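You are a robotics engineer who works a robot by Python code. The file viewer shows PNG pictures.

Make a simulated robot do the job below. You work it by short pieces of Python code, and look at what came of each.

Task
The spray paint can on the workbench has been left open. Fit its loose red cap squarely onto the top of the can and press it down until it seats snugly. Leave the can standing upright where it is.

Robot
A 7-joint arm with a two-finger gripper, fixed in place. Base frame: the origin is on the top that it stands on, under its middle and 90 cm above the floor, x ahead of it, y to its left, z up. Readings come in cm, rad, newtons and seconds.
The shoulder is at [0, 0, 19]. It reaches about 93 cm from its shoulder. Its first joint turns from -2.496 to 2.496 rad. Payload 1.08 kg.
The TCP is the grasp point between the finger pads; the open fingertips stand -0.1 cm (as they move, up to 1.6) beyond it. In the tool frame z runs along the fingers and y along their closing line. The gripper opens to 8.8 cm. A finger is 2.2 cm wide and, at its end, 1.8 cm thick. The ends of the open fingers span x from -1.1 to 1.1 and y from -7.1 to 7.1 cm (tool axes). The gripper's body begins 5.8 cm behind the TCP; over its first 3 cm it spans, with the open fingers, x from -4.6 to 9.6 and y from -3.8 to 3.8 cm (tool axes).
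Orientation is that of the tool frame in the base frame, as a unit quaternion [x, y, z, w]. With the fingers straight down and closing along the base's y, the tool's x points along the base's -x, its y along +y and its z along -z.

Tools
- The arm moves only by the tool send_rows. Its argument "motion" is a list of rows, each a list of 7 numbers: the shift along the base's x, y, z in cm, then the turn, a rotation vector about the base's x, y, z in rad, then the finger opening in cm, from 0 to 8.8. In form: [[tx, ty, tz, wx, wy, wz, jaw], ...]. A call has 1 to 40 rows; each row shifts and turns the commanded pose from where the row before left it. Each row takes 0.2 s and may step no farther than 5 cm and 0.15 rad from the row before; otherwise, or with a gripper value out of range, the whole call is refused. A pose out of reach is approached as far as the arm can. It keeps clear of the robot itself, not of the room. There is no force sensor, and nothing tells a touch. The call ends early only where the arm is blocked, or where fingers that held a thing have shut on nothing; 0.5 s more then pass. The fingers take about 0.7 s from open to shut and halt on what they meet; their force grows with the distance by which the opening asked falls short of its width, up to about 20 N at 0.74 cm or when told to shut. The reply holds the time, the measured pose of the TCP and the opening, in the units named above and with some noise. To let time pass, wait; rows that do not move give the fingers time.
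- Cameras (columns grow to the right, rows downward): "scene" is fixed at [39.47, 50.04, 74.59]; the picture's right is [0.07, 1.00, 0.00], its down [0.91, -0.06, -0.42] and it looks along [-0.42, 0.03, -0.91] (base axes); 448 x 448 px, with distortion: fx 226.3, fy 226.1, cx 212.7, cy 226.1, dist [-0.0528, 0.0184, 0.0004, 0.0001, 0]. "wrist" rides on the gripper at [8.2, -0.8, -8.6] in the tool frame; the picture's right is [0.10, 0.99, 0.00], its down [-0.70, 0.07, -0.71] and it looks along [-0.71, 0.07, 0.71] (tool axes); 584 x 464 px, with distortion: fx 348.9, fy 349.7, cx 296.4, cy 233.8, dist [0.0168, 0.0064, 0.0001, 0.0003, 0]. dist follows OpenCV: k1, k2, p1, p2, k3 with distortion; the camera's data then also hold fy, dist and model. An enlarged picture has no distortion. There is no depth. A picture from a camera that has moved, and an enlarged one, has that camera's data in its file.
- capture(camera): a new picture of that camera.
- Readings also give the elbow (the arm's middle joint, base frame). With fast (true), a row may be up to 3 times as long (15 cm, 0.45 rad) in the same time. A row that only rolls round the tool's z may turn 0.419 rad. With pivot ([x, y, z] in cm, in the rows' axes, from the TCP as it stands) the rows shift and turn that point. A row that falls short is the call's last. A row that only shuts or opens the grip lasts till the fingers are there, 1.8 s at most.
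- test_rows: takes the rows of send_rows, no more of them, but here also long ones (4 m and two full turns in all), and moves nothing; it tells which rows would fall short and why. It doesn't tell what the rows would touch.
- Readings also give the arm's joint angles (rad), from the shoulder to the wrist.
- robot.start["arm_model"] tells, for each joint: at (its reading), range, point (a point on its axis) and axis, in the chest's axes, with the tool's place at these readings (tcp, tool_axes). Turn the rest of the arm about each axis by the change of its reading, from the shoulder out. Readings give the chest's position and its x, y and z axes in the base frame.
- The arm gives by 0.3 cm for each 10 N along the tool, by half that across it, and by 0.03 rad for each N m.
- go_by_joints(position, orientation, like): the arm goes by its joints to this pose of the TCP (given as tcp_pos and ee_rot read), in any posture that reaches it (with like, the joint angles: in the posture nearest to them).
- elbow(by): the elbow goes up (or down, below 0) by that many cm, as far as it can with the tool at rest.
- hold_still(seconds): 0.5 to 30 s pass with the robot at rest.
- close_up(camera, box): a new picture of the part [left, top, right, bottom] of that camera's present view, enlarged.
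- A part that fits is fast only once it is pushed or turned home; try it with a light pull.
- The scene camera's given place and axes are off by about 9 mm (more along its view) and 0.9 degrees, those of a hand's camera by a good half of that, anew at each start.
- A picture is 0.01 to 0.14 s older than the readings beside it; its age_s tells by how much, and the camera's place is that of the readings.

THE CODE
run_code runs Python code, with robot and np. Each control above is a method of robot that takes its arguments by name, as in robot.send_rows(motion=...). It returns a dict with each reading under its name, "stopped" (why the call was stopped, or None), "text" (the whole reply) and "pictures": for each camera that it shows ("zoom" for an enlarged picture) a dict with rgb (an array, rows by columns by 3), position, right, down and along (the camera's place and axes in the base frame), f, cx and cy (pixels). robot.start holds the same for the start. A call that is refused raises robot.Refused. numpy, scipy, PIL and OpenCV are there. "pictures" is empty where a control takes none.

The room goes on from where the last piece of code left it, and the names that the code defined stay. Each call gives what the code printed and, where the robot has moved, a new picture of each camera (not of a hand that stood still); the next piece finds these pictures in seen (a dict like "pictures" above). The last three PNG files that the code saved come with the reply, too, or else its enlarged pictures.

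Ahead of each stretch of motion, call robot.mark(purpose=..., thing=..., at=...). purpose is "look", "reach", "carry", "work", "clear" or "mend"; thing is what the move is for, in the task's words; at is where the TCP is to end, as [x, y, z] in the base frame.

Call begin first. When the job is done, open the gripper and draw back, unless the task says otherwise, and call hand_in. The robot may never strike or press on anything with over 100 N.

Request:
begin()

```text
The code runs in /workdir/runs/start0.
t: 0.0
tcp_pos: [-6.92, 49.71, 32.52]
ee_rot: [0.001, 1.0, 0.0, 0.0]
gripper_width: 8.81
joint angles: [-1.251, 0.269, -0.281, 0.124, 0.384, 0.581, 1.747]
elbow: [-3.53, 31.34, 54.85]
chest position: [-0.04, 0.01, 27.43]
chest axes: [[1.0, 0.0, 0.0], [0.0, 1.0, 0.0], [0.0, 0.0, 1.0]]
at 0 s; pictures: scene, wrist
```

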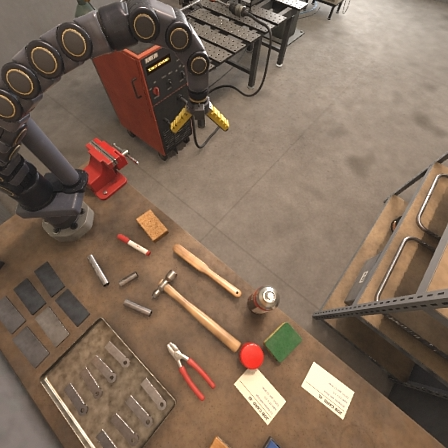

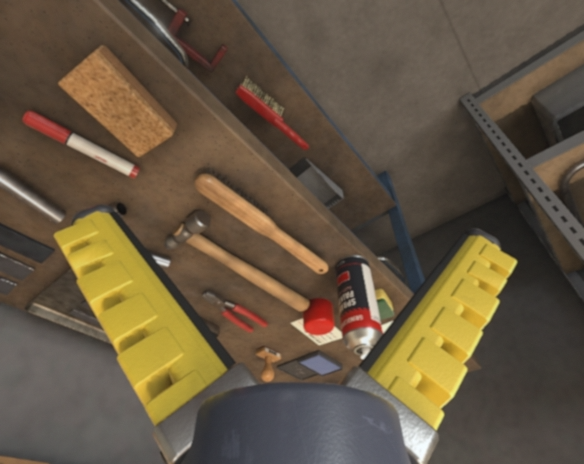

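```python
from PIL import Image
import cv2
s=robot.start
print({k:v for k,v in s.items() if k not in('pictures',)})
for k,p in s['pictures'].items(): print(k,{a:b for a,b in p.items() if a!='rgb'})
z1=robot.close_up(camera='scene',box=[220,275,320,375])
print(z1['text'])
p=z1['pictures']['zoom'];print({a:b for a,b in p.items() if a!='rgb'},p['rgb'].shape)
Image.fromarray(p['rgb']).save('z1.png')
z2=robot.close_up(camera='wrist',box=[280,245,410,375])
p=z2['pictures']['zoom'];print({a:b for a,b in p.items() if a!='rgb'},p['rgb'].shape)
Image.fromarray(p['rgb']).save('z2.png')
```

```text
{'stopped': None, 'text': 't: 0.0\ntcp_pos: [-6.92, 49.71, 32.52]\nee_rot: [0.001, 1.0, 0.0, 0.0]\ngripper_width: 8.81\njoint angles: [-1.251, 0.269, -0.281, 0.124, 0.384, 0.581, 1.747]\nelbow: [-3.53, 31.34, 54.85]\nchest position: [-0.04, 0.01, 27.43]\nchest axes: [[1.0, 0.0, 0.0], [0.0, 1.0, 0.0], [0.0, 0.0, 1.0]]', 't': 0.0, 'tcp_pos': [-6.92, 49.71, 32.52], 'ee_rot': [0.001, 1.0, 0.0, 0.0], 'gripper_width': 8.81, 'joint angles': [-1.251, 0.269, -0.281, 0.124, 0.384, 0.581, 1.747], 'elbow': [-3.53, 31.34, 54.85], 'chest position': [-0.04, 0.01, 27.43], 'chest axes': [[1.0, 0.0, 0.0], [0.0, 1.0, 0.0], [0.0, 0.0, 1.0]], 'arm_model': {'at': [-1.25175, 0.26878, -0.2817, 0.12427, 0.38485, 0.58102, 1.74742], 'range': [[-2.46091, 2.46091], [-0.41888, 0.64577], [-0.62832, 0.62832], [-0.29671, 0.64577], [-2.86234, 2.86234], [-0.68068, 0.68068], [-3.00197, 3.00197]], 'point': [[0.0, 0.0, -8.5], [1.37, 4.14, 10.22], [2.38, 12.16, 17.83], [-3.62, 31.16, 27.64], [-4.59, 36.6, 28.59], [-6.98, 49.89, 22.59], [-6.98, 49.88, 16.59]], 'axis': [[0.0, 0.0, -1.0], [-2.8485, 0.9412, 0.0], [0.4344, 1.3147, -1.4432], [-3.6948, -0.4023, -1.4787], [-0.1738, 0.9699, 0.1705], [-2.9529, -0.5294, 0.0008], [-0.0001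, -0.0008, -1.0]], 'slides': [False, False, False, False, False, False, False], 'tcp': [-6.98, 49.87, 5.1], 'tool_axes': [[-1.0, -0.0008, 0.0001], [-0.0008, 1.0, -0.0008], [-0.0001, -0.0008, -1.0]]}}
scene {'position': array([39.47, 50.04, 74.59]), 'right': array([0.0682, 0.9977, 0.    ]), 'down': array([ 0.9065, -0.0619, -0.4177]), 'along': array([-0.4168,  0.0285, -0.9086]), 'f': 226.3, 'cx': 212.7, 'cy': 226.1, 'fy': 226.1, 'dist': array([-0.0528,  0.0184,  0.0004,  0.0001,  0.    ]), 'model': 'radial', 'age_s': 0.032}
wrist {'position': array([-15.14,  49.05,  41.31]), 'right': array([-0.1041,  0.9945,  0.    ]), 'down': array([0.7016, 0.0733, 0.7089]), 'along': array([ 0.705 ,  0.0739, -0.7053]), 'f': 348.9, 'cx': 296.4, 'cy': 233.8, 'fy': 349.7, 'dist': array([0.0168, 0.0064, 0.0001, 0.0003, 0.    ]), 'model': 'radial', 'age_s': 0.019}
4.30 times; it has an f, cx and cy of its own
{'position': array([39.47, 50.04, 74.59]), 'right': array([0.0682, 0.9977, 0.    ]), 'down': array([ 0.9065, -0.0619, -0.4177]), 'along': array([-0.4168,  0.0285, -0.9086]), 'f': 973.9, 'cx': -29.3, 'cy': -211.3, 'age_s': 0.032} (448, 448, 3)
{'position': array([-15.14,  49.05,  41.31]), 'right': array([-0.1041,  0.9945,  0.    ]), 'down': array([0.7016, 0.0733, 0.7089]), 'along': array([ 0.705 ,  0.0739, -0.7053]), 'f': 1247.2, 'cx': 118.6, 'cy': -40.0, 'age_s': 0.019} (462, 584, 3)
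at 0 s; pictures: z1.png, z2.png
```

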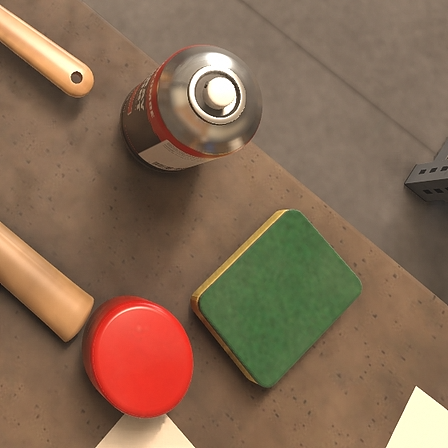

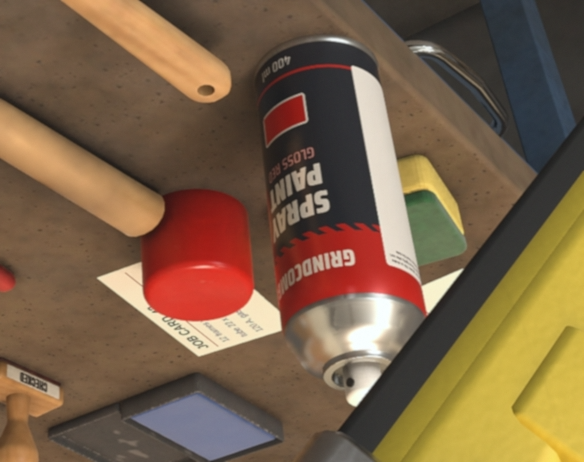

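```python
def ray(p,u,v):
    if 'dist' in p:
        K=np.array([[p['f'],0,p['cx']],[0,p['fy'],p['cy']],[0,0,1.]])
        x,y=cv2.undistortPoints(np.array([[[u,v]]],float),K,np.array(p['dist']))[0,0]
    else: x=(u-p['cx'])/p['f'];y=(v-p['cy'])/p['f']
    d=x*np.array(p['right'])+y*np.array(p['down'])+np.array(p['along'])
    return np.array(p['position'],float),d/np.linalg.norm(d)
def onz(p,u,v,z):
    o,d=ray(p,u,v);return o+d*(z-o[2])/d[2]
def proj(p,P):
    P=np.atleast_2d(P)-np.array(p['position'])
    x=P@p['right'];y=P@p['down'];z=P@p['along']
    x=x/z;y=y/z
    if 'dist' in p:
        k1,k2,p1,p2,k3=p['dist'];r2=x*x+y*y;c=1+k1*r2+k2*r2*r2
        x,y=x*c+2*p1*x*y+p2*(r2+2*x*x),y*c+p1*(r2+2*y*y)+2*p2*x*y
    return np.c_[x*p['f']+p['cx'],y*p.get('fy',p['f'])+p['cy']]
def tri(rs):
    A=np.zeros((3,3));b=np.zeros(3)
    for o,d in rs:
        M=np.eye(3)-np.outer(d,d);A+=M;b+=M@o
    X=np.linalg.solve(A,b)
    return X,[np.linalg.norm(np.cross(X-o,d)) for o,d in rs]
A1=z1['pictures']['zoom'];W1=z2['pictures']['zoom']
print('cap top',tri([ray(A1,143,361),ray(W1,199,291)]))
print('nozzle',tri([ray(A1,222,92),ray(W1,363,398)]))
print('hole',tri([ray(A1,77,77),ray(W1,206,91)]))
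zc=robot.close_up(camera='scene',box=[226,262,300,336])['pictures']['zoom']
zk=robot.close_up(camera='scene',box=[215,320,289,394])['pictures']['zoom']
wk=robot.close_up(camera='wrist',box=[270,277,367,354])['pictures']['zoom']
def save(p,n,s=2):
    Image.fromarray(p['rgb']).resize((p['rgb'].shape[1]*s,p['rgb'].shape[0]*s),Image.BICUBIC).save(n)
save(zc,'a.png');save(zk,'b.png');save(wk,'c.png')
```

```text
cap top (array([47.20480565, 60.18912452,  4.85999554]), [np.float64(0.03990959492429233), np.float64(0.039909594924288055)])
nozzle (array([33.10040246, 64.47795548, 17.69383615]), [np.float64(0.1663163275454911), np.float64(0.16631632754548945)])
hole (array([29.9056147 , 58.00628786,  4.4785317 ]), [np.float64(0.12102434920391827), np.float64(0.12102434920392727)])
at 0 s; pictures: a.png, b.png, c.png
```

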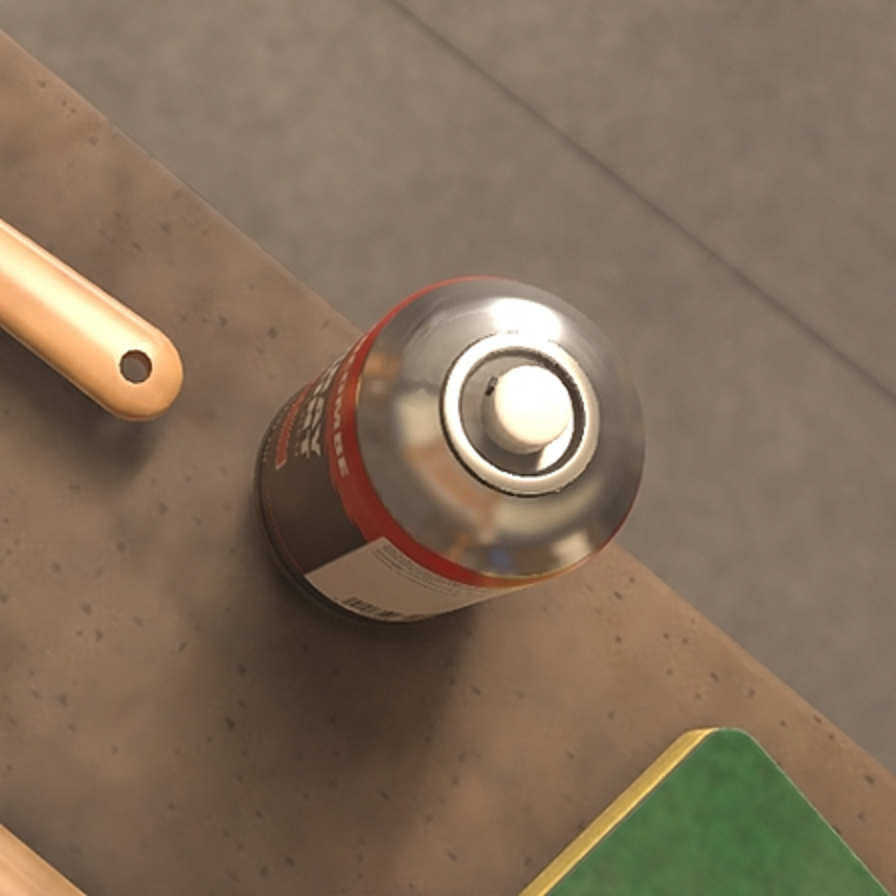

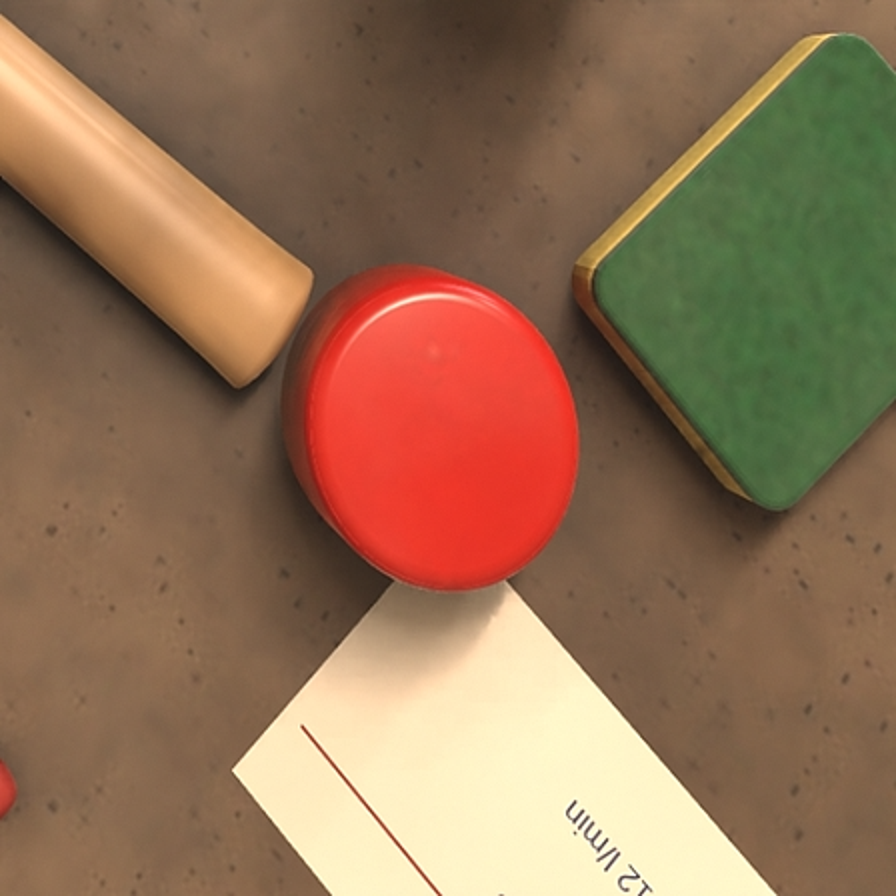

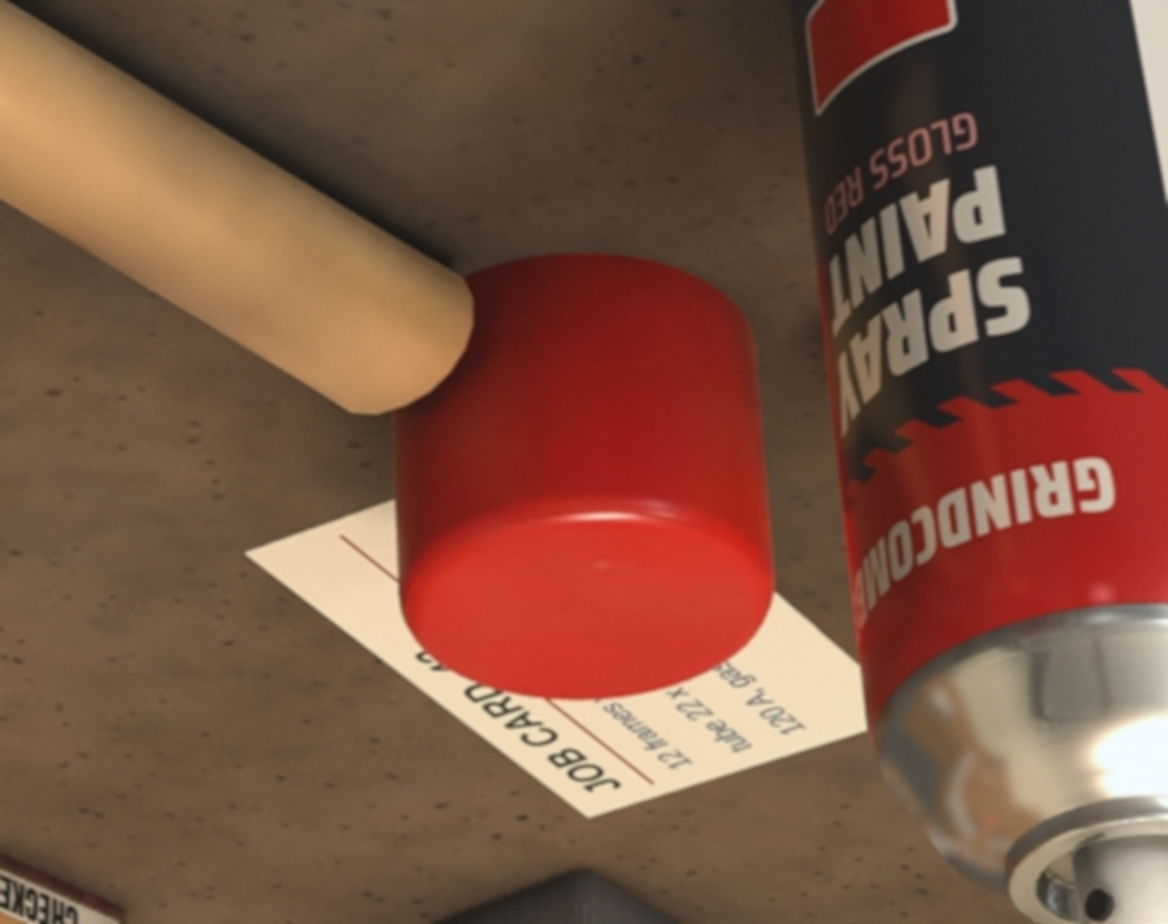

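```python
print('card',tri([ray(zk,116,385),ray(wk,122.5,276.5)]))
print('dot',tri([ray(zk,217,175.5),ray(wk,301,283)]))
for n,(u,v),z in [('ham1',(313,275),1.5),('ham2',(240,388),1.5),('ham3',(290,340),2.5),('sp1',(573,268),1.5),('sp1b',(596,285),3),('sp2',(730,490),0),('sp3',(780,510),3),
  ('capL',(308,430),4.8),('capR',(579,450),4.8),('capT',(430,290),4.8),('capB',(455,591),4.8),('capbl',(282,410),0),('capbt',(405,265),0)]:
    print(n,onz(zk,u/2,v/2,z).round(2))
for n,(u,v),z in [('canL',(356,420),14),('canR',(646,430),14),('canT',(495,281),14),('canB',(510,578),14),('rimL',(443,410),16.5),('rimR',(601,414),16.5),('rimT',(520,332),16.5),('rimB',(524,495),16.5),('botL',(253,490),0),('botB',(385,626),0)]:
    print(n,onz(zc,u/2,v/2,z).round(2))
big=robot.close_up(camera='scene',box=[190,260,340,410])['pictures']['zoom']
def topdown(p,x0,x1,y0,y1,z,s=25):
    xs=np.arange(x0,x1,1/s);ys=np.arange(y0,y1,1/s)
    Y,X=np.meshgrid(ys,xs)
    uv=proj(p,np.c_[X.ravel(),Y.ravel(),np.full(X.size,z)]).astype(np.float32)
    im=cv2.remap(p['rgb'],uv[:,0].reshape(X.shape),uv[:,1].reshape(X.shape),cv2.INTER_CUBIC)
    for x in range(int(x0),int(x1),5):
        cv2.line(im,(0,int((x-x0)*s)),(im.shape[1],int((x-x0)*s)),(255,255,255),1);cv2.putText(im,'x%d'%x,(2,int((x-x0)*s)+14),0,.5,(255,255,0))
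    for y in range(int(y0),int(y1),5):
        cv2.line(im,(int((y-y0)*s),0),(int((y-y0)*s),im.shape[0]),(255,255,255),1);cv2.putText(im,'y%d'%y,(int((y-y0)*s)+2,30),0,.5,(255,255,0))
    return im
Image.fromarray(topdown(big,25,60,45,80,2.5)).save('a.png')
```

```text
card (array([54.10181029, 54.9322495 ,  0.29058514]), [np.float64(0.0018201410411996487), np.float64(0.0018201410411938068)])
dot (array([45.37368608, 60.11907874,  5.34434114]), [np.float64(0.05550223286456251), np.float64(0.05550223286454518)])
ham1 [43.84 57.96  1.5 ]
ham2 [46.16 55.88  1.5 ]
ham3 [45.14 57.13  2.5 ]
sp1 [44.13 64.45  1.5 ]
sp1b [44.44 64.65  3.  ]
sp2 [49.31 67.82  0.  ]
sp3 [49.39 68.2   3.  ]
capL [46.82 57.1   4.8 ]
capR [47.64 63.33  4.8 ]
capT [44.15 60.34  4.8 ]
capB [50.2  60.06  4.8 ]
capbl [46.85 57.    0.  ]
capbt [43.87 60.49  0.  ]
canL [32.67 61.67 14.  ]
canR [33.31 67.94 14.  ]
canT [29.93 65.2  14.  ]
canB [36.1  64.47 14.  ]
rimL [32.88 63.04 16.5 ]
rimR [33.18 66.33 16.5 ]
rimT [31.41 64.92 16.5 ]
rimB [34.67 64.44 16.5 ]
botL [32.69 61.37  0.  ]
botB [36.27 64.35  0.  ]
at 0 s; pictures: a.png
```

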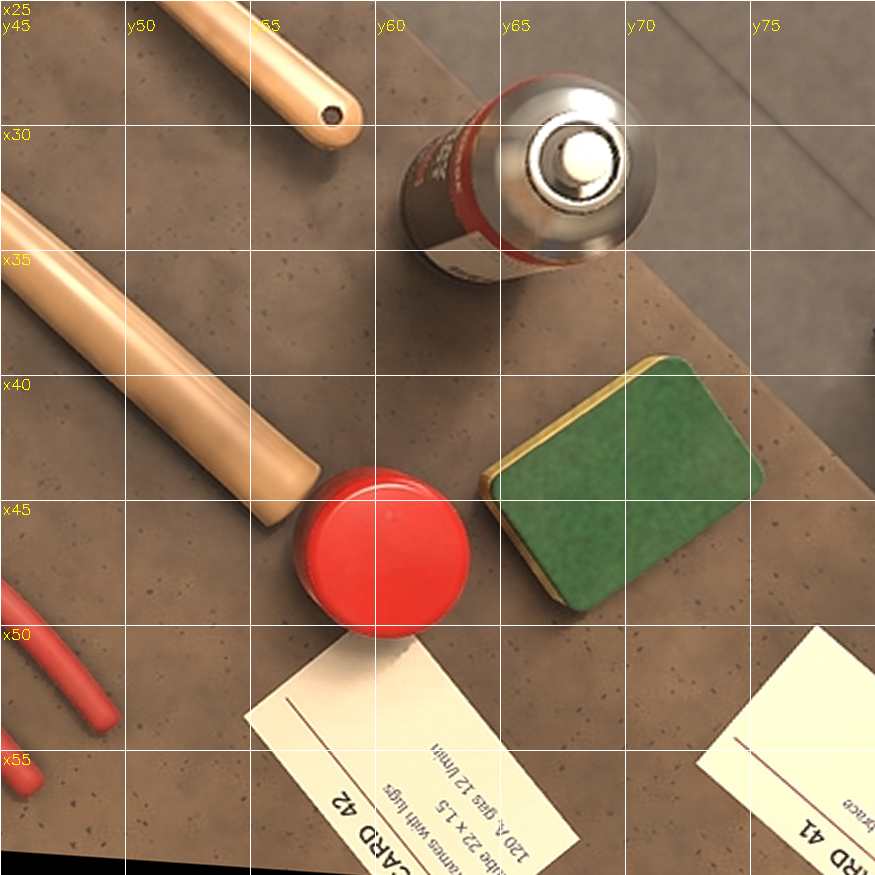

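```python
from scipy.spatial.transform import Rotation as R
p0=np.array(s['tcp_pos'])
for yaw in (70,-110):
    a=np.radians(yaw)
    rows=[[*(np.array([47.1,60.2,26])-p0),0,0,a,8.8],[0,0,-14,0,0,0,8.8],[0,0,-9.5,0,0,0,8.8],[0,0,21,0,0,0,8.8],[-14.1,4.5,0,0,0,0,8.8],[0,0,-8,0,0,0,8.8]]
    print(yaw,robot.test_rows(motion=[[float(x) for x in r] for r in rows])['text'])
```

```text
70 would fall short: row 1, 2, 3, 4, 5, 6 (row 1: joint 6 at its end (1 is at the shoulder); short by 30.9 cm and 0.681 rad; no clear posture reaches the last pose from here)
-110 would fall short: row 1, 2, 3, 4, 5, 6 (row 1: joint 6 at its end (1 is at the shoulder); short by 30.9 cm and 1.065 rad; no clear posture reaches the last pose from here)
at 0 s; pictures: scene, wrist
```

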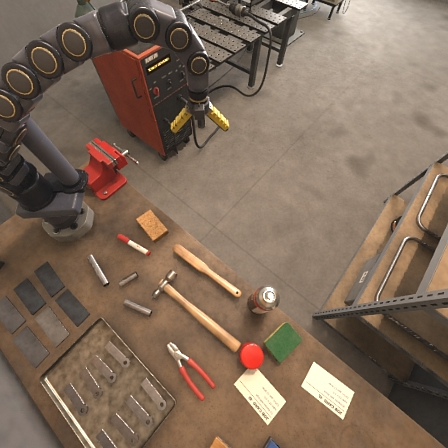

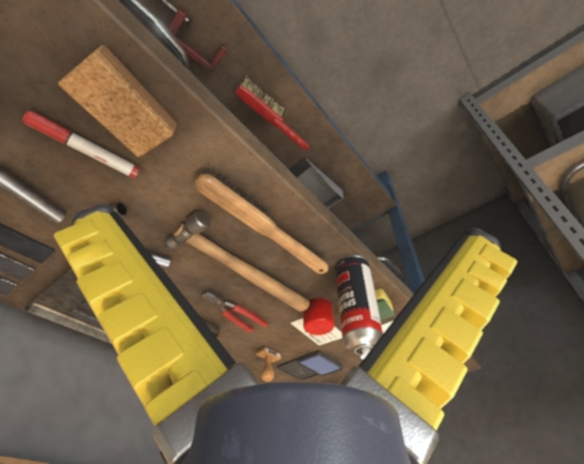

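```python
R0=R.from_quat(s['ee_rot'])
Rdown=R.from_quat([0,1,0,0])
def ori(yaw,lean,az):
    # yaw about z from the 'down' pose, then fingers leaned outward toward azimuth az
    t=np.array([np.sin(np.radians(az)),-np.cos(np.radians(az)),0])
    return R.from_rotvec(t*np.radians(lean))*R.from_euler('z',yaw,degrees=True)*Rdown
def longrows(pp,RR,wps):
    rows=[]
    for p,r in wps:
        p=np.array(p,float);rows.append([float(x) for x in (*(p-pp),*(r*RR.inv()).as_rotvec(),8.8)]);pp=p;RR=r
    return rows
print(ori(70,30,52).as_matrix().round(2))
for lean in (0,15,30,45,60):
  for P in ([47.1,60.2,3],[47.1,60.2,24],[33,64.7,17],[33,64.7,24]):
    print(lean,P,robot.test_rows(motion=longrows(p0,R0,[(P,ori(52,lean,52))]))['text'])
```

```text
[[-0.26 -0.91  0.31]
 [-0.84  0.37  0.39]
 [-0.48 -0.15 -0.87]]
0 [47.1, 60.2, 3] would fall short: row 1 (row 1: the arm can't take that pose from this posture; short by 27.3 cm and 0.401 rad; no clear posture reaches the last pose from here)
0 [47.1, 60.2, 24] would fall short: row 1 (row 1: joint 6 at its end (1 is at the shoulder); short by 30.2 cm and 0.489 rad; no clear posture reaches the last pose from here)
0 [33, 64.7, 17] would fall short: row 1 (row 1: joint 6 at its end (1 is at the shoulder); short by 22.6 cm and 0.454 rad; no clear posture reaches the last pose from here)
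0 [33, 64.7, 24] would fall short: row 1 (row 1: joint 6 at its end (1 is at the shoulder); short by 24.8 cm and 0.524 rad; no clear posture reaches the last pose from here)
15 [47.1, 60.2, 3] would fall short: row 1 (row 1: the arm can't take that pose from this posture; short by 20.2 cm and 0.314 rad; no clear posture reaches the last pose from here)
15 [47.1, 60.2, 24] would fall short: row 1 (row 1: the arm can't take that pose from this posture; short by 23.2 cm and 0.401 rad; no clear posture reaches the last pose from here)
15 [33, 64.7, 17] would fall short: row 1 (row 1: the arm can't take that pose from this posture; short by 15.6 cm and 0.314 rad; no clear posture reaches the last pose from here; it does with the tool turned by [0.506, 0.052, 0.105] rad about the base axes)
15 [33, 64.7, 24] would fall short: row 1 (row 1: joint 6 at its end (1 is at the shoulder); short by 18.0 cm and 0.384 rad; no clear posture reaches the last pose from here; it does with the tool turned by [0.506, 0.052, 0.105] rad about the base axes)
30 [47.1, 60.2, 3] would fall short: row 1 (row 1: the arm can't take that pose from this posture; short by 11.9 cm and 0.192 rad; no clear posture reaches the last pose from here)
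30 [47.1, 60.2, 24] would fall short: row 1 (row 1: the arm can't take that pose from this posture; short by 14.0 cm and 0.262 rad; no clear posture reaches the last pose from here; it does with the tool turned by [0.419, -0.314, 0.0] rad about the base axes)
30 [33, 64.7, 17] would fall short: row 1 (row 1: the arm can't take that pose from this posture; short by 5.1 cm and 0.122 rad; no clear posture reaches the last pose from here; it does with the tool turned by [0.244, 0.017, 0.087] rad about the base axes)
30 [33, 64.7, 24] would fall short: row 1 (row 1: the arm can't take that pose from this posture; short by 7.4 cm and 0.175 rad; no clear posture reaches the last pose from here; it does with the tool turned by [0.244, 0.017, 0.087] rad about the base axes)
45 [47.1, 60.2, 3] would fall short: row 1 (row 1: joint 2 at its end (1 is at the shoulder); short by 4.8 cm and 0.087 rad; no clear posture reaches the last pose from here)
45 [47.1, 60.2, 24] would fall short: row 1 (row 1: the arm can't take that pose from this posture; short by 3.2 cm and 0.07 rad; no clear posture reaches the last pose from here; it does with the tool turned by [0.227, -0.017, 0.14] rad about the base axes)
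45 [33, 64.7, 17] every row is in reach
45 [33, 64.7, 24] every row is in reach
60 [47.1, 60.2, 3] would fall short: row 1 (row 1: joint 2 at its end (1 is at the shoulder); short by 1.4 cm and 0.017 rad; no clear posture reaches the last pose from here)
60 [47.1, 60.2, 24] every row is in reach
60 [33, 64.7, 17] every row is in reach
60 [33, 64.7, 24] every row is in reach
at 0 s; pictures: scene, wrist
```

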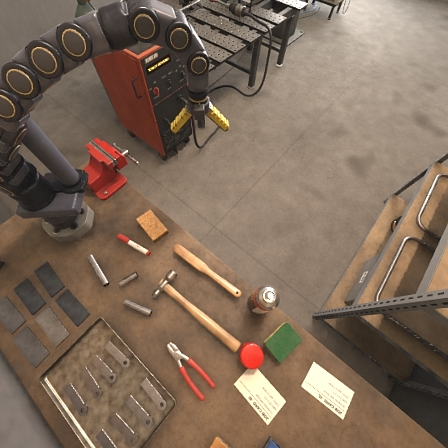

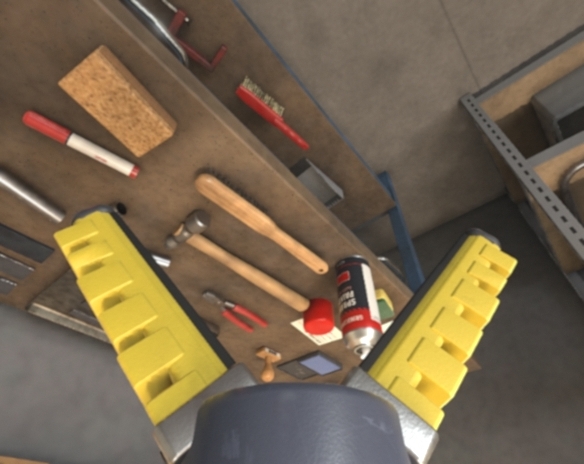

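```python
import time
def O(az,lean,roll=0): return ori(az-180,lean,az)*R.from_euler('z',roll,degrees=True)
def T(wps,pp=None,RR=None):
    return robot.test_rows(motion=longrows(p0 if pp is None else pp,R0 if RR is None else RR,wps))['text']
t=time.time()
for az in (40,52,62,72):
  for lean in (50,55,60,65,70):
    o=O(az,lean)
    print(az,lean,T([([36,46,22],o),([47.1,60.2,9],o),([47.1,60.2,3.8],o)]).replace('(1 is at the shoulder)','')[:260])
print(time.time()-t)
```

```text
40 50 would fall short: row 1, 2, 3 (row 1: the arm would meet the robot's body; short by 37.6 cm and 2.129 rad; no clear posture reaches the last pose from here)
40 55 would fall short: row 1, 2, 3 (row 1: the arm would meet the robot's body; short by 38.1 cm and 2.164 rad; no clear posture reaches the last pose from here)
40 60 would fall short: row 1, 2, 3 (row 1: the arm would meet the robot's body; short by 38.5 cm and 2.217 rad; no clear posture reaches the last pose from here)
40 65 would fall short: row 1, 2, 3 (row 1: the arm would meet the robot's body; short by 38.8 cm and 2.234 rad; no clear posture reaches the last pose from here)
40 70 would fall short: row 1, 2, 3 (row 1: the arm would meet the robot's body; short by 39.1 cm and 2.286 rad; no clear posture reaches the last pose from here)
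52 50 would fall short: row 1, 2, 3 (row 1: the arm would meet the robot's body; short by 37.0 cm and 1.937 rad; no clear posture reaches the last pose from here)
52 55 would fall short: row 1, 2, 3 (row 1: the arm would meet the robot's body; short by 37.6 cm and 1.99 rad; no clear posture reaches the last pose from here)
52 60 would fall short: row 1, 2, 3 (row 1: the arm would meet the robot's body; short by 38.0 cm and 2.025 rad; no clear posture reaches the last pose from here)
52 65 would fall short: row 1, 2, 3 (row 1: the arm would meet the robot's body; short by 40.4 cm and 2.164 rad; no clear posture reaches the last pose from here)
52 70 would fall short: row 1, 2, 3 (row 1: the arm would meet the robot's body; short by 40.8 cm and 2.217 rad; no clear posture reaches the last pose from here)
62 50 would fall short: row 1, 2, 3 (row 1: the arm would meet the robot's body; short by 36.5 cm and 1.78 rad; no clear posture reaches the last pose from here)
62 55 would fall short: row 1, 2, 3 (row 1: the arm would meet the robot's body; short by 37.1 cm and 1.833 rad; no clear posture reaches the last pose from here)
62 60 would fall short: row 1, 2, 3 (row 1: the arm would meet the robot's body; short by 39.4 cm and 1.972 rad; no clear posture reaches the last pose from here)
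62 65 would fall short: row 1, 2, 3 (row 1: the arm would meet the robot's body; short by 40.2 cm and 2.025 rad; no clear posture reaches the last pose from here)
62 70 would fall short: row 1, 2, 3 (row 1: the arm would meet the robot's body; short by 40.5 cm and 2.077 rad; no clear posture reaches the last pose from here)
72 50 would fall short: row 1, 2, 3 (row 1: the arm would meet the robot's body; short by 35.9 cm and 1.641 rad; no clear posture reaches the last pose from here)
72 55 would fall short: row 1, 2, 3 (row 1: the arm would meet the robot's body; short by 36.5 cm and 1.693 rad; no clear posture reaches the last pose from here)
72 60 would fall short: row 1, 2, 3 (row 1: the arm would meet the robot's body; short by 39.1 cm and 1.833 rad; no clear posture reaches the last pose from here)
72 65 would fall short: row 1, 2, 3 (row 1: the arm would meet the robot's body; short by 39.3 cm and 1.85 rad; no clear posture reaches the last pose from here)
72 70 would fall short: row 1, 2, 3 (row 1: the arm would meet the robot's body; short by 39.3 cm and 1.885 rad; no clear posture reaches the last pose from here)
35.736696004867554
at 0 s; pictures: scene, wrist
```

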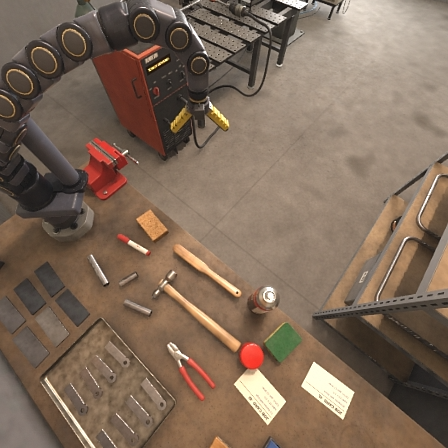

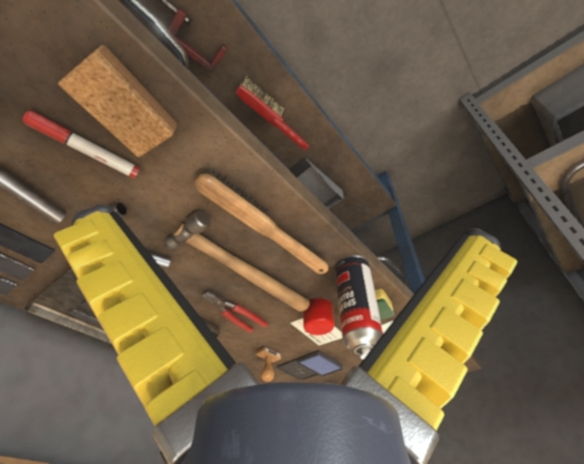

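```python
am=s['arm_model']
q0=np.array(am['at']);rng=np.array(am['range']);PT=np.array(am['point'])+[0,0,27.43];AX=np.array(am['axis'])
tcp0=np.array(am['tcp'])+[0,0,27.43];TA=np.array(am['tool_axes']).T
def fk(q,pts=False):
    Rm=np.eye(3);t=np.zeros(3);out=[]
    for i in range(7):
        out.append(Rm@PT[i]+t)
        r=R.from_rotvec(AX[i]*(q[i]-q0[i])).as_matrix()
        t=t+Rm@(PT[i]-r@PT[i]);Rm=Rm@r
    p=Rm@tcp0+t
    return (p,Rm@TA,np.array(out)) if pts else (p,Rm@TA)
np.set_printoptions(precision=3,suppress=True)
print(fk(np.zeros(7),True))
arm=robot.close_up(camera='scene',box=[0,0,250,250])['pictures']['zoom'];save(arm,'a.png')
g=robot.close_up(camera='scene',box=[150,50,250,150])['pictures']['zoom'];save(g,'b.png')
```

```text
(array([ 16.674,   1.554, 105.851]), array([[ 1.,  0., -0.],
       [-0.,  1., -0.],
       [ 0.,  0.,  1.]]), array([[ 0.   ,  0.   , 18.93 ],
       [ 4.361, -0.002, 37.65 ],
       [ 4.358,  1.555, 48.642],
       [ 8.461,  1.557, 70.469],
       [ 8.467,  1.554, 76.076],
       [16.678,  1.557, 88.361],
       [16.68 ,  1.556, 94.361]]))
at 0 s; pictures: a.png, b.png
```

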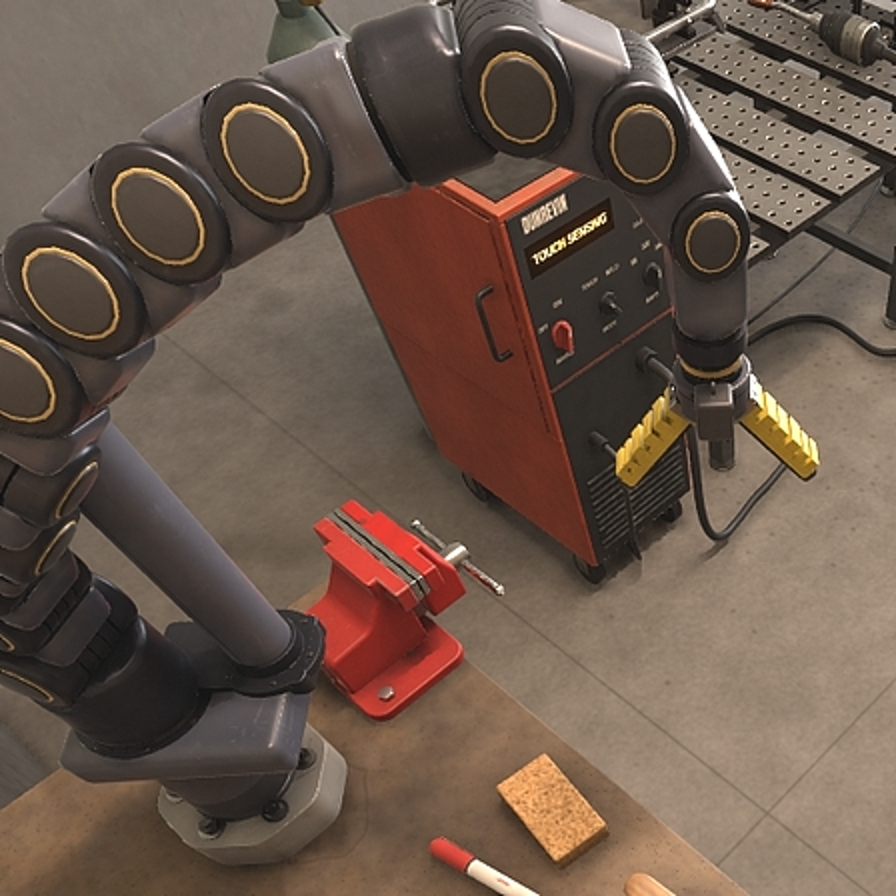

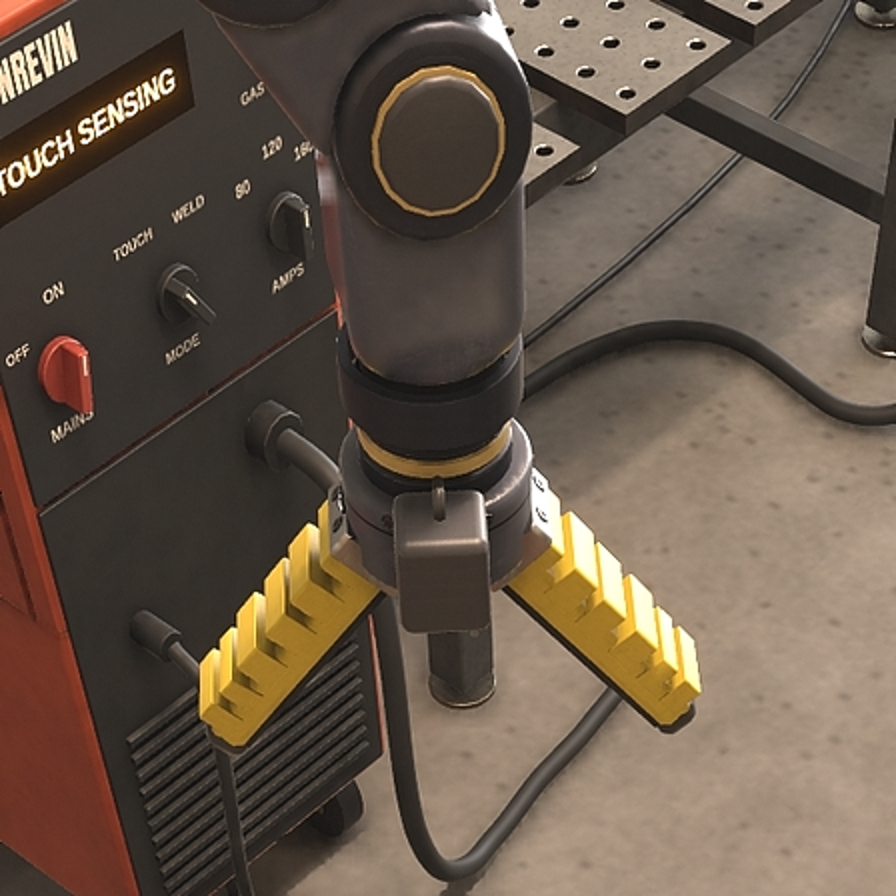

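```python
from scipy.optimize import least_squares
SEG=[(0,18.93,(0,0,-1))]+[(1,27.44+5.6*i,(0,1,0)) for i in range(3)]+[(2,44.24+5.6*i,(1,0,0)) for i in range(2)]+[(3,55.44+5.6*i,(0,1,0)) for i in range(4)]+[(4,77.84,(0,0,1))]+[(5,83.22+5.6*i,(0,1,0)) for i in range(3)]+[(6,100.42,(0,0,1))]
def rot(a,t):
    c,s_=np.cos(t),np.sin(t)
    if a[0]: return np.array([[1,0,0],[0,c,-s_],[0,s_,c]])
    if a[1]: return np.array([[c,0,s_],[0,1,0],[-s_,0,c]])
    s_*=a[2];return np.array([[c,-s_,0],[s_,c,0],[0,0,1]])
def fk(q,pts=False):
    Rm=np.eye(3);p=np.zeros(3);h=0;out=[]
    for j,z,a in SEG:
        p=p+Rm[:,2]*(z-h);h=z;out.append(p);Rm=Rm@rot(a,q[j])
    p=p+Rm[:,2]*(111.92-h)
    return (p,Rm,np.array(out)) if pts else (p,Rm)
print(fk(q0,True),tcp0,PT)
def ik(P,o,qi):
    M=o.as_matrix()
    def f(q):
        p,Rm=fk(q);return np.r_[p-P,20*R.from_matrix(Rm@M.T).as_rotvec(),0.01*(q-qi)]
    r=least_squares(f,np.clip(qi,rng[:,0]+.02,rng[:,1]-.02),bounds=(rng[:,0]+.005,rng[:,1]-.005))
    return r.x,np.linalg.norm(r.fun[:6])
for z in (3,4):
 for lean in (50,54,58,62,66,70,75,80):
    q,e=ik(np.array([47.1,60.2,z]),O(52,lean),np.array([-.9,.55,0,.05,0.3,.1,2.8]))
    print(z,lean,q,round(e,2))
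```

```text
(array([-6.98 , 49.834, 32.489]), array([[-1.   , -0.001, -0.   ],
       [-0.001,  1.   , -0.001],
       [ 0.   , -0.001, -1.   ]]), array([[ 0.   ,  0.   , 18.93 ],
       [ 0.   ,  0.   , 27.44 ],
       [ 0.466,  1.412, 32.839],
       [ 1.366,  4.135, 37.649],
       [ 2.634,  7.973, 41.525],
       [ 2.373, 12.148, 45.248],
       [ 0.605, 16.33 , 48.525],
       [-0.998, 20.937, 51.276],
       [-2.413, 25.897, 53.458],
       [-3.617, 31.133, 55.038],
       [-4.591, 36.564, 55.991],
       [-5.527, 41.783, 56.906],
       [-6.435, 46.838, 54.674],
       [-6.978, 49.857, 49.989],
       [-6.979, 49.849, 43.989]])) [-6.98 49.87 32.53] [[ 0.    0.   18.93]
 [ 1.37  4.14 37.65]
 [ 2.38 12.16 45.26]
 [-3.62 31.16 55.07]
 [-4.59 36.6  56.02]
 [-6.98 49.89 50.02]
 [-6.98 49.88 44.02]]
3 50 [-0.965  0.641  0.045 -0.017  0.158  0.128  2.997] 2.01
3 54 [-0.954  0.641  0.036 -0.005  0.156  0.093  2.997] 1.58
3 58 [-0.937  0.641  0.022  0.008  0.153  0.055  2.997] 1.27
3 62 [-0.915  0.641  0.006  0.022  0.147  0.016  2.997] 1.1
3 66 [-0.891  0.641 -0.011  0.036  0.14  -0.025  2.997] 1.1
3 70 [-0.868  0.641 -0.027  0.05   0.133 -0.065  2.997] 1.25
3 75 [-0.848  0.641 -0.042  0.067  0.126 -0.112  2.997] 1.64
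3 80 [-0.836  0.641 -0.052  0.081  0.12  -0.155  2.997] 2.21
4 50 [-0.977  0.641  0.054 -0.026  0.162  0.141  2.997] 1.74
4 54 [-0.967  0.641  0.045 -0.014  0.161  0.106  2.997] 1.27
4 58 [-0.951  0.641  0.032 -0.001  0.157  0.068  2.997] 0.92
4 62 [-0.925  0.641  0.013  0.013  0.15   0.028  2.997] 0.7
4 66 [-0.895  0.641 -0.008  0.028  0.141 -0.014  2.997] 0.66
4 70 [-0.867  0.641 -0.028  0.043  0.132 -0.056  2.997] 0.78
4 75 [-0.842  0.641 -0.045  0.06   0.123 -0.105  2.997] 1.15
4 80 [-0.828  0.641 -0.056  0.076  0.117 -0.15   2.997] 1.71
at 0 s; pictures: none, as the robot has not moved
```

```python
W0=s['pictures']['wrist']
def onx(p,u,v,x):
    o,d=ray(p,u,v);return o+d*(x-o[0])/d[0]
for n,(u,v),x in [('tipL',(235,750),-6.92),('tipR',(672,730),-6.92),('outL',(200,700),-5.9),('outR',(701,680),-5.9),('boxlow',(443,632),-2.32),('boxL',(400,620),-2.32),('boxR',(490,618),-2.32),('boxtop',(440,535),-2.32),('rootL',(385,600),-6),('rootR',(503,592),-6)]:
    print(n,(onx(g,u/2,v/2,x)-p0).round(2))
for n,(u,v),x in [('tipL',(108,210),-7.7),('tipR',(476,232),-7.7),('rootL',(233,366),-7.7),('rootR',(360,368),-7.7),('outL',(55,235),-8),('outR',(518,260),-8)]:
    print(n,(onx(W0,u,v,x)-p0).round(2))
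f1=robot.close_up(camera='wrist',box=[30,180,290,440])['pictures']['zoom'];save(f1,'a.png')
h=robot.close_up(camera='scene',box=[145,255,255,365])['pictures']['zoom'];save(h,'b.png')
hw=robot.close_up(camera='wrist',box=[155,195,345,345])['pictures']['zoom'];save(hw,'c.png')
```

```text
tipL [-0.   -6.22 -0.38]
tipR [-0.    6.89 -0.45]
outL [ 1.02 -6.79  2.38]
outR [1.02 7.49 2.22]
boxlow [4.6  0.22 7.24]
boxL [ 4.6  -0.84  7.65]
boxR [4.6  1.42 7.58]
boxtop [4.6  0.3  9.98]
rootL [ 0.92 -1.3   5.27]
rootR [0.92 1.9  5.35]
tipL [-0.78 -5.51  0.93]
tipR [-0.78  6.03  0.65]
rootL [-0.78 -1.25  5.49]
rootR [-0.78  1.54  5.41]
outL [-1.08 -6.23  2.35]
outR [-1.08  6.63  2.05]
at 0 s; pictures: a.png, b.png, c.png
```

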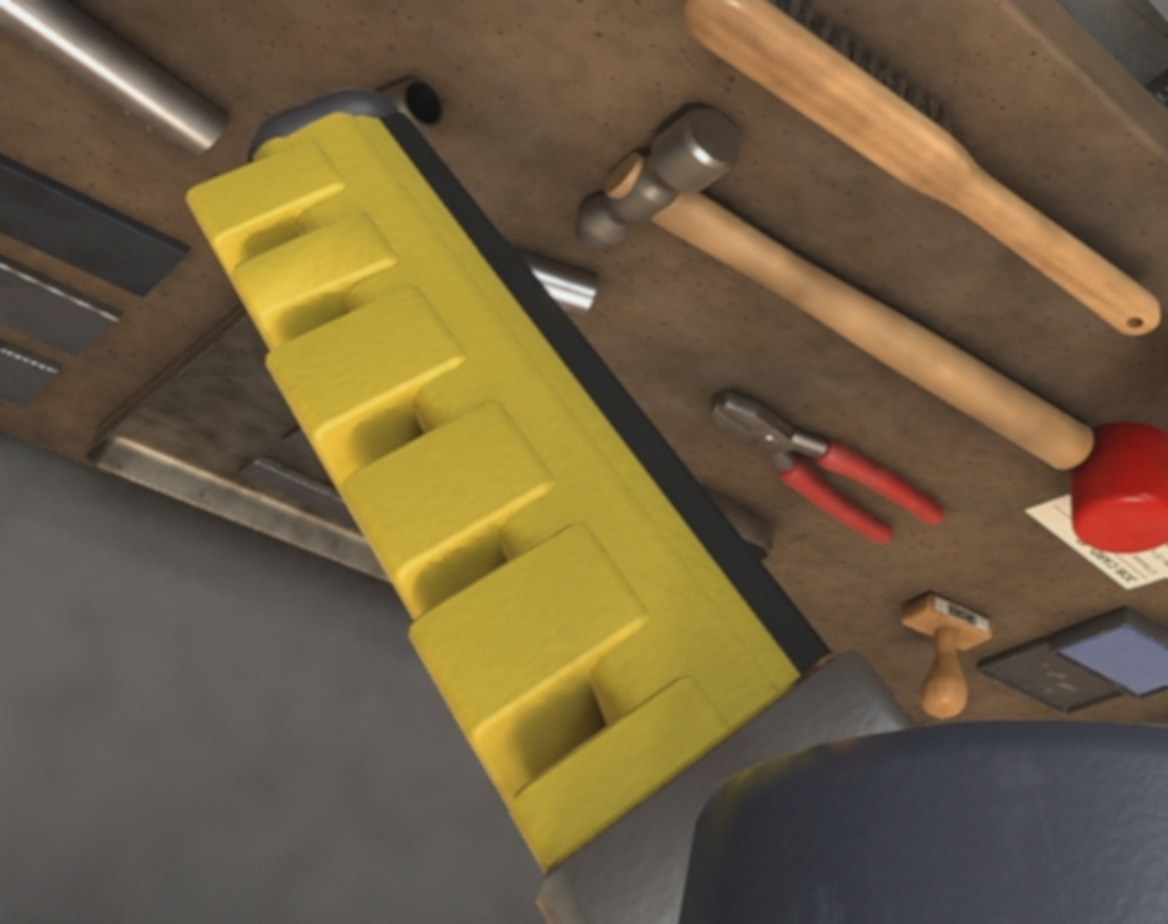

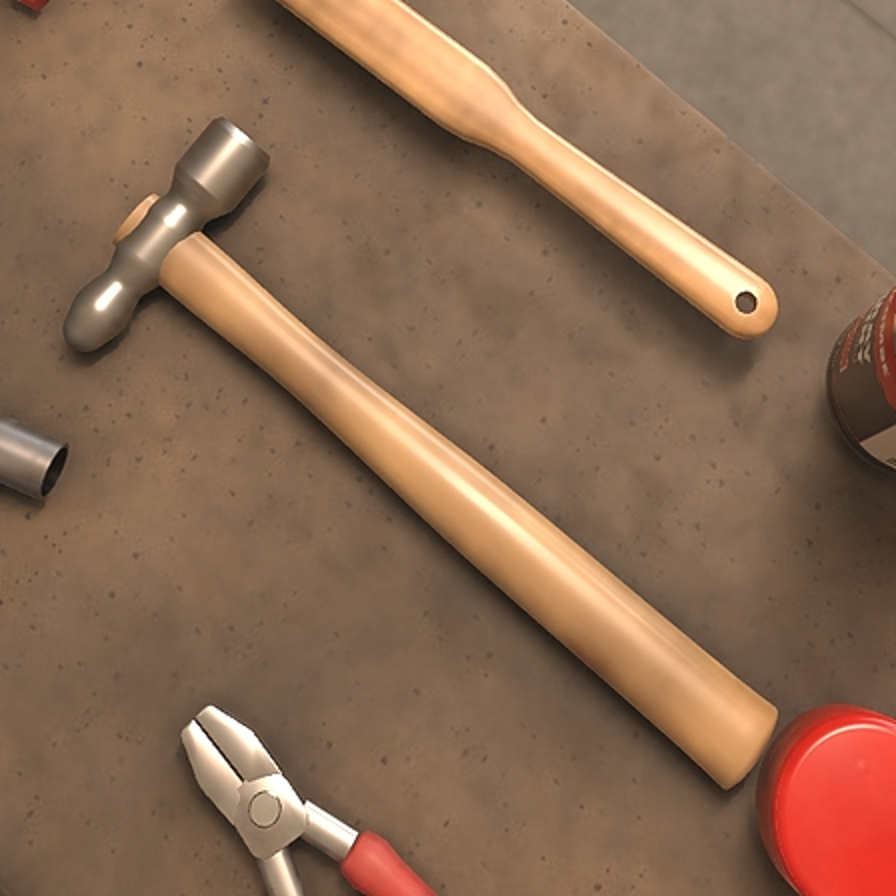

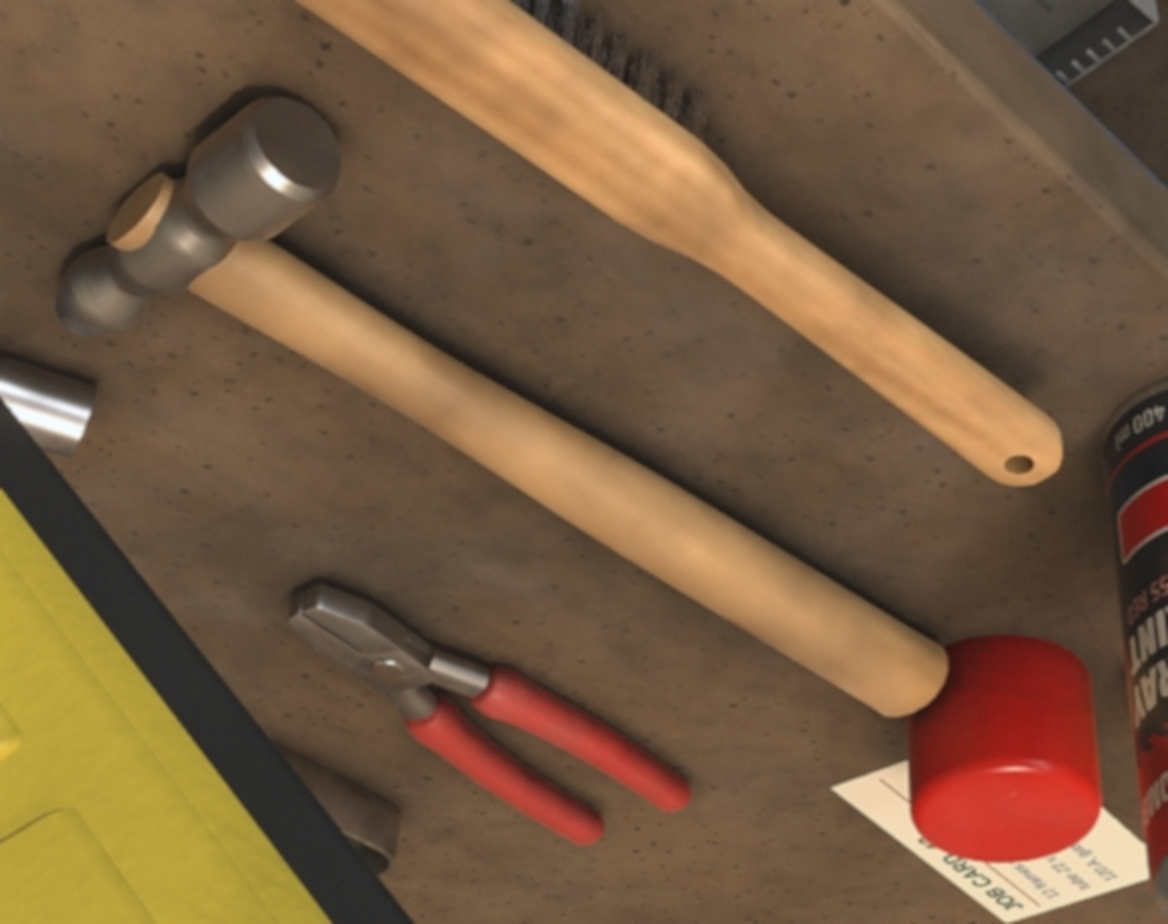

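```python
def jpath(qa,qb,n):
    w=[]
    for t in np.linspace(0,1,n+1)[1:]:
        p,M=fk(qa+(qb-qa)*t);w.append((p,R.from_matrix(M)))
    return w
u=np.array([np.cos(np.radians(52)),np.sin(np.radians(52)),0]);ez=np.array([0,0,1.])
o=O(52,64)
qpre,e=ik(u*68+ez*20,o,np.array([-.9,.35,0,.15,0.3,.15,2.8]));print(qpre,e)
w=jpath(q0,qpre,6)
for p,r in w: print(p,r.as_matrix()[:,2],r.as_matrix()[:,0])
print(T(w))
for r_,z in ((74,4),(75,4),(75.5,4),(76,4),(75,3)):
    print(r_,z,ik(u*r_+ez*z,o,qpre),T(w+[(u*73+ez*9,o),(u*r_+ez*z,o)]))
```

```text
[-1.138  0.35   0.217  0.328 -0.119 -0.12   2.997] 3.2422350594493245e-05
[ 0.935 56.089 31.035] [-0.036  0.226 -0.973] [-0.916  0.383  0.123]
[10.229 60.008 29.234] [ 0.019  0.422 -0.906] [-0.695  0.657  0.292]
[19.812 61.376 27.051] [ 0.134  0.566 -0.813] [-0.408  0.78   0.475]
[28.69  60.422 24.621] [ 0.277  0.656 -0.702] [-0.125  0.749  0.65 ]
[36.159 57.639 22.181] [ 0.421  0.7   -0.577] [0.108 0.593 0.798]
[41.865 53.585 20.   ] [ 0.553  0.708 -0.438] [0.27  0.345 0.899]
every row is in reach
74 4 (array([-0.839,  0.589, -0.046,  0.114,  0.141, -0.066,  2.997]), np.float64(8.326155650082061e-06)) every row is in reach
75 4 (array([-0.875,  0.614, -0.021,  0.069,  0.139, -0.032,  2.997]), np.float64(6.955967109690586e-06)) every row is in reach
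75.5 4 (array([-0.898,  0.631, -0.006,  0.039,  0.142, -0.009,  2.997]), np.float64(6.344777638691369e-06)) every row is in reach
76 4 (array([-0.912,  0.641,  0.003,  0.022,  0.146,  0.005,  2.997]), np.float64(0.26000373561068135)) every row is in reach
75 3 (array([-0.884,  0.632, -0.016,  0.05 ,  0.139, -0.023,  2.997]), np.float64(6.576648901511309e-06)) every row is in reach
at 0 s; pictures: scene, wrist
```

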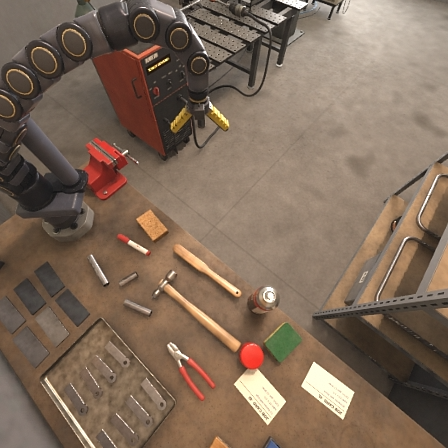

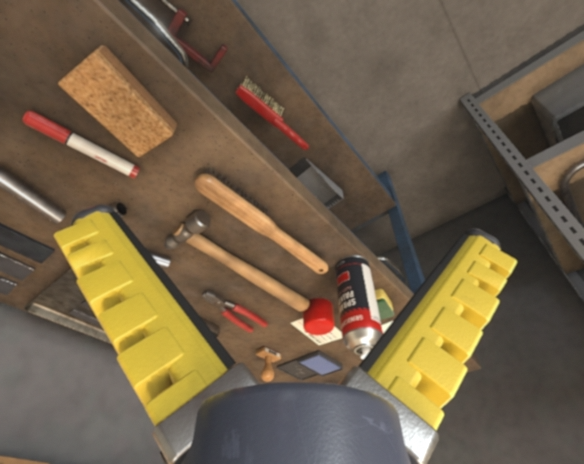

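```python
from scipy.spatial.transform import Slerp
cur={'p':p0.copy(),'R':R0,'j':8.8}
LOG=[]
def plan(wps,v=3.5,w=0.12,jaw=None,ease=True):
    P=np.array([cur['p']]+[np.array(a,float) for a,b in wps]);Rs=R.concatenate([cur['R']]+[b for a,b in wps])
    d=[max(np.linalg.norm(P[i+1]-P[i])/v,(Rs[i+1]*Rs[i].inv()).magnitude()/w,1e-6) for i in range(len(wps))]
    S=np.r_[0,np.cumsum(d)];n=int(np.ceil(S[-1]))
    wt=np.ones(n)
    if ease and n>=3: wt=np.r_[.35,.7,np.ones(n-2),.7,.35]
    ss=np.r_[0,np.cumsum(wt)]/wt.sum()*S[-1];ss=np.clip(ss,0,S[-1])
    PP=np.array([np.interp(ss,S,P[:,k]) for k in range(3)]).T;RR=Slerp(S,Rs)(ss)
    j=cur['j'] if jaw is None else jaw
    return [[float(x) for x in (*(PP[i+1]-PP[i]),*(RR[i+1]*RR[i].inv()).as_rotvec(),j)] for i in range(len(wt))]
def go(wps,v=3.5,w=0.12,jaw=None,ease=True,test=True):
    rows=plan(wps,v,w,jaw,ease)
    if test:
        t=robot.test_rows(motion=rows)['text']
        if 'every row' not in t: print('NOT SENT',t);return None
    r=robot.send_rows(motion=rows)
    cur['p']=np.array(wps[-1][0],float);cur['R']=wps[-1][1]
    if jaw is not None: cur['j']=jaw
    print(len(rows),'rows',r['text'],'stopped',r['stopped'])
    print('err',np.array(r['tcp_pos'])-cur['p'],(R.from_quat(r['ee_rot'])*cur['R'].inv()).as_rotvec())
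    LOG.append(r);return r
qpre,e=ik(u*67+ez*23,o,qpre)
path=jpath(q0,qpre,24)
print(path[15][0],path[19][0])
robot.mark(purpose='reach',thing='red cap',at=[46.5,59.5,4.0])
r=go(path[:16])
```

```text
[28.163 59.56  26.563] [35.557 56.78  24.687]
17 rows t: 3.9
tcp_pos: [28.16, 59.77, 26.69]
ee_rot: [0.64, 0.664, 0.359, -0.146]
gripper_width: 8.81
joint angles: [-1.005, 0.302, -0.087, 0.271, 0.311, 0.12, 2.473]
elbow: [14.6, 30.97, 49.84]
joints allow a turn about the tool's z of: [0.524, -2.793]
chest position: [-0.04, 0.01, 27.43]
chest axes: [[1.0, 0.0, 0.0], [0.0, 1.0, 0.0], [0.0, 0.0, 1.0]] stopped None
err [-0.003  0.21   0.127] [ 0.002 -0.     0.001]
at 4 s; pictures: scene, wrist
```

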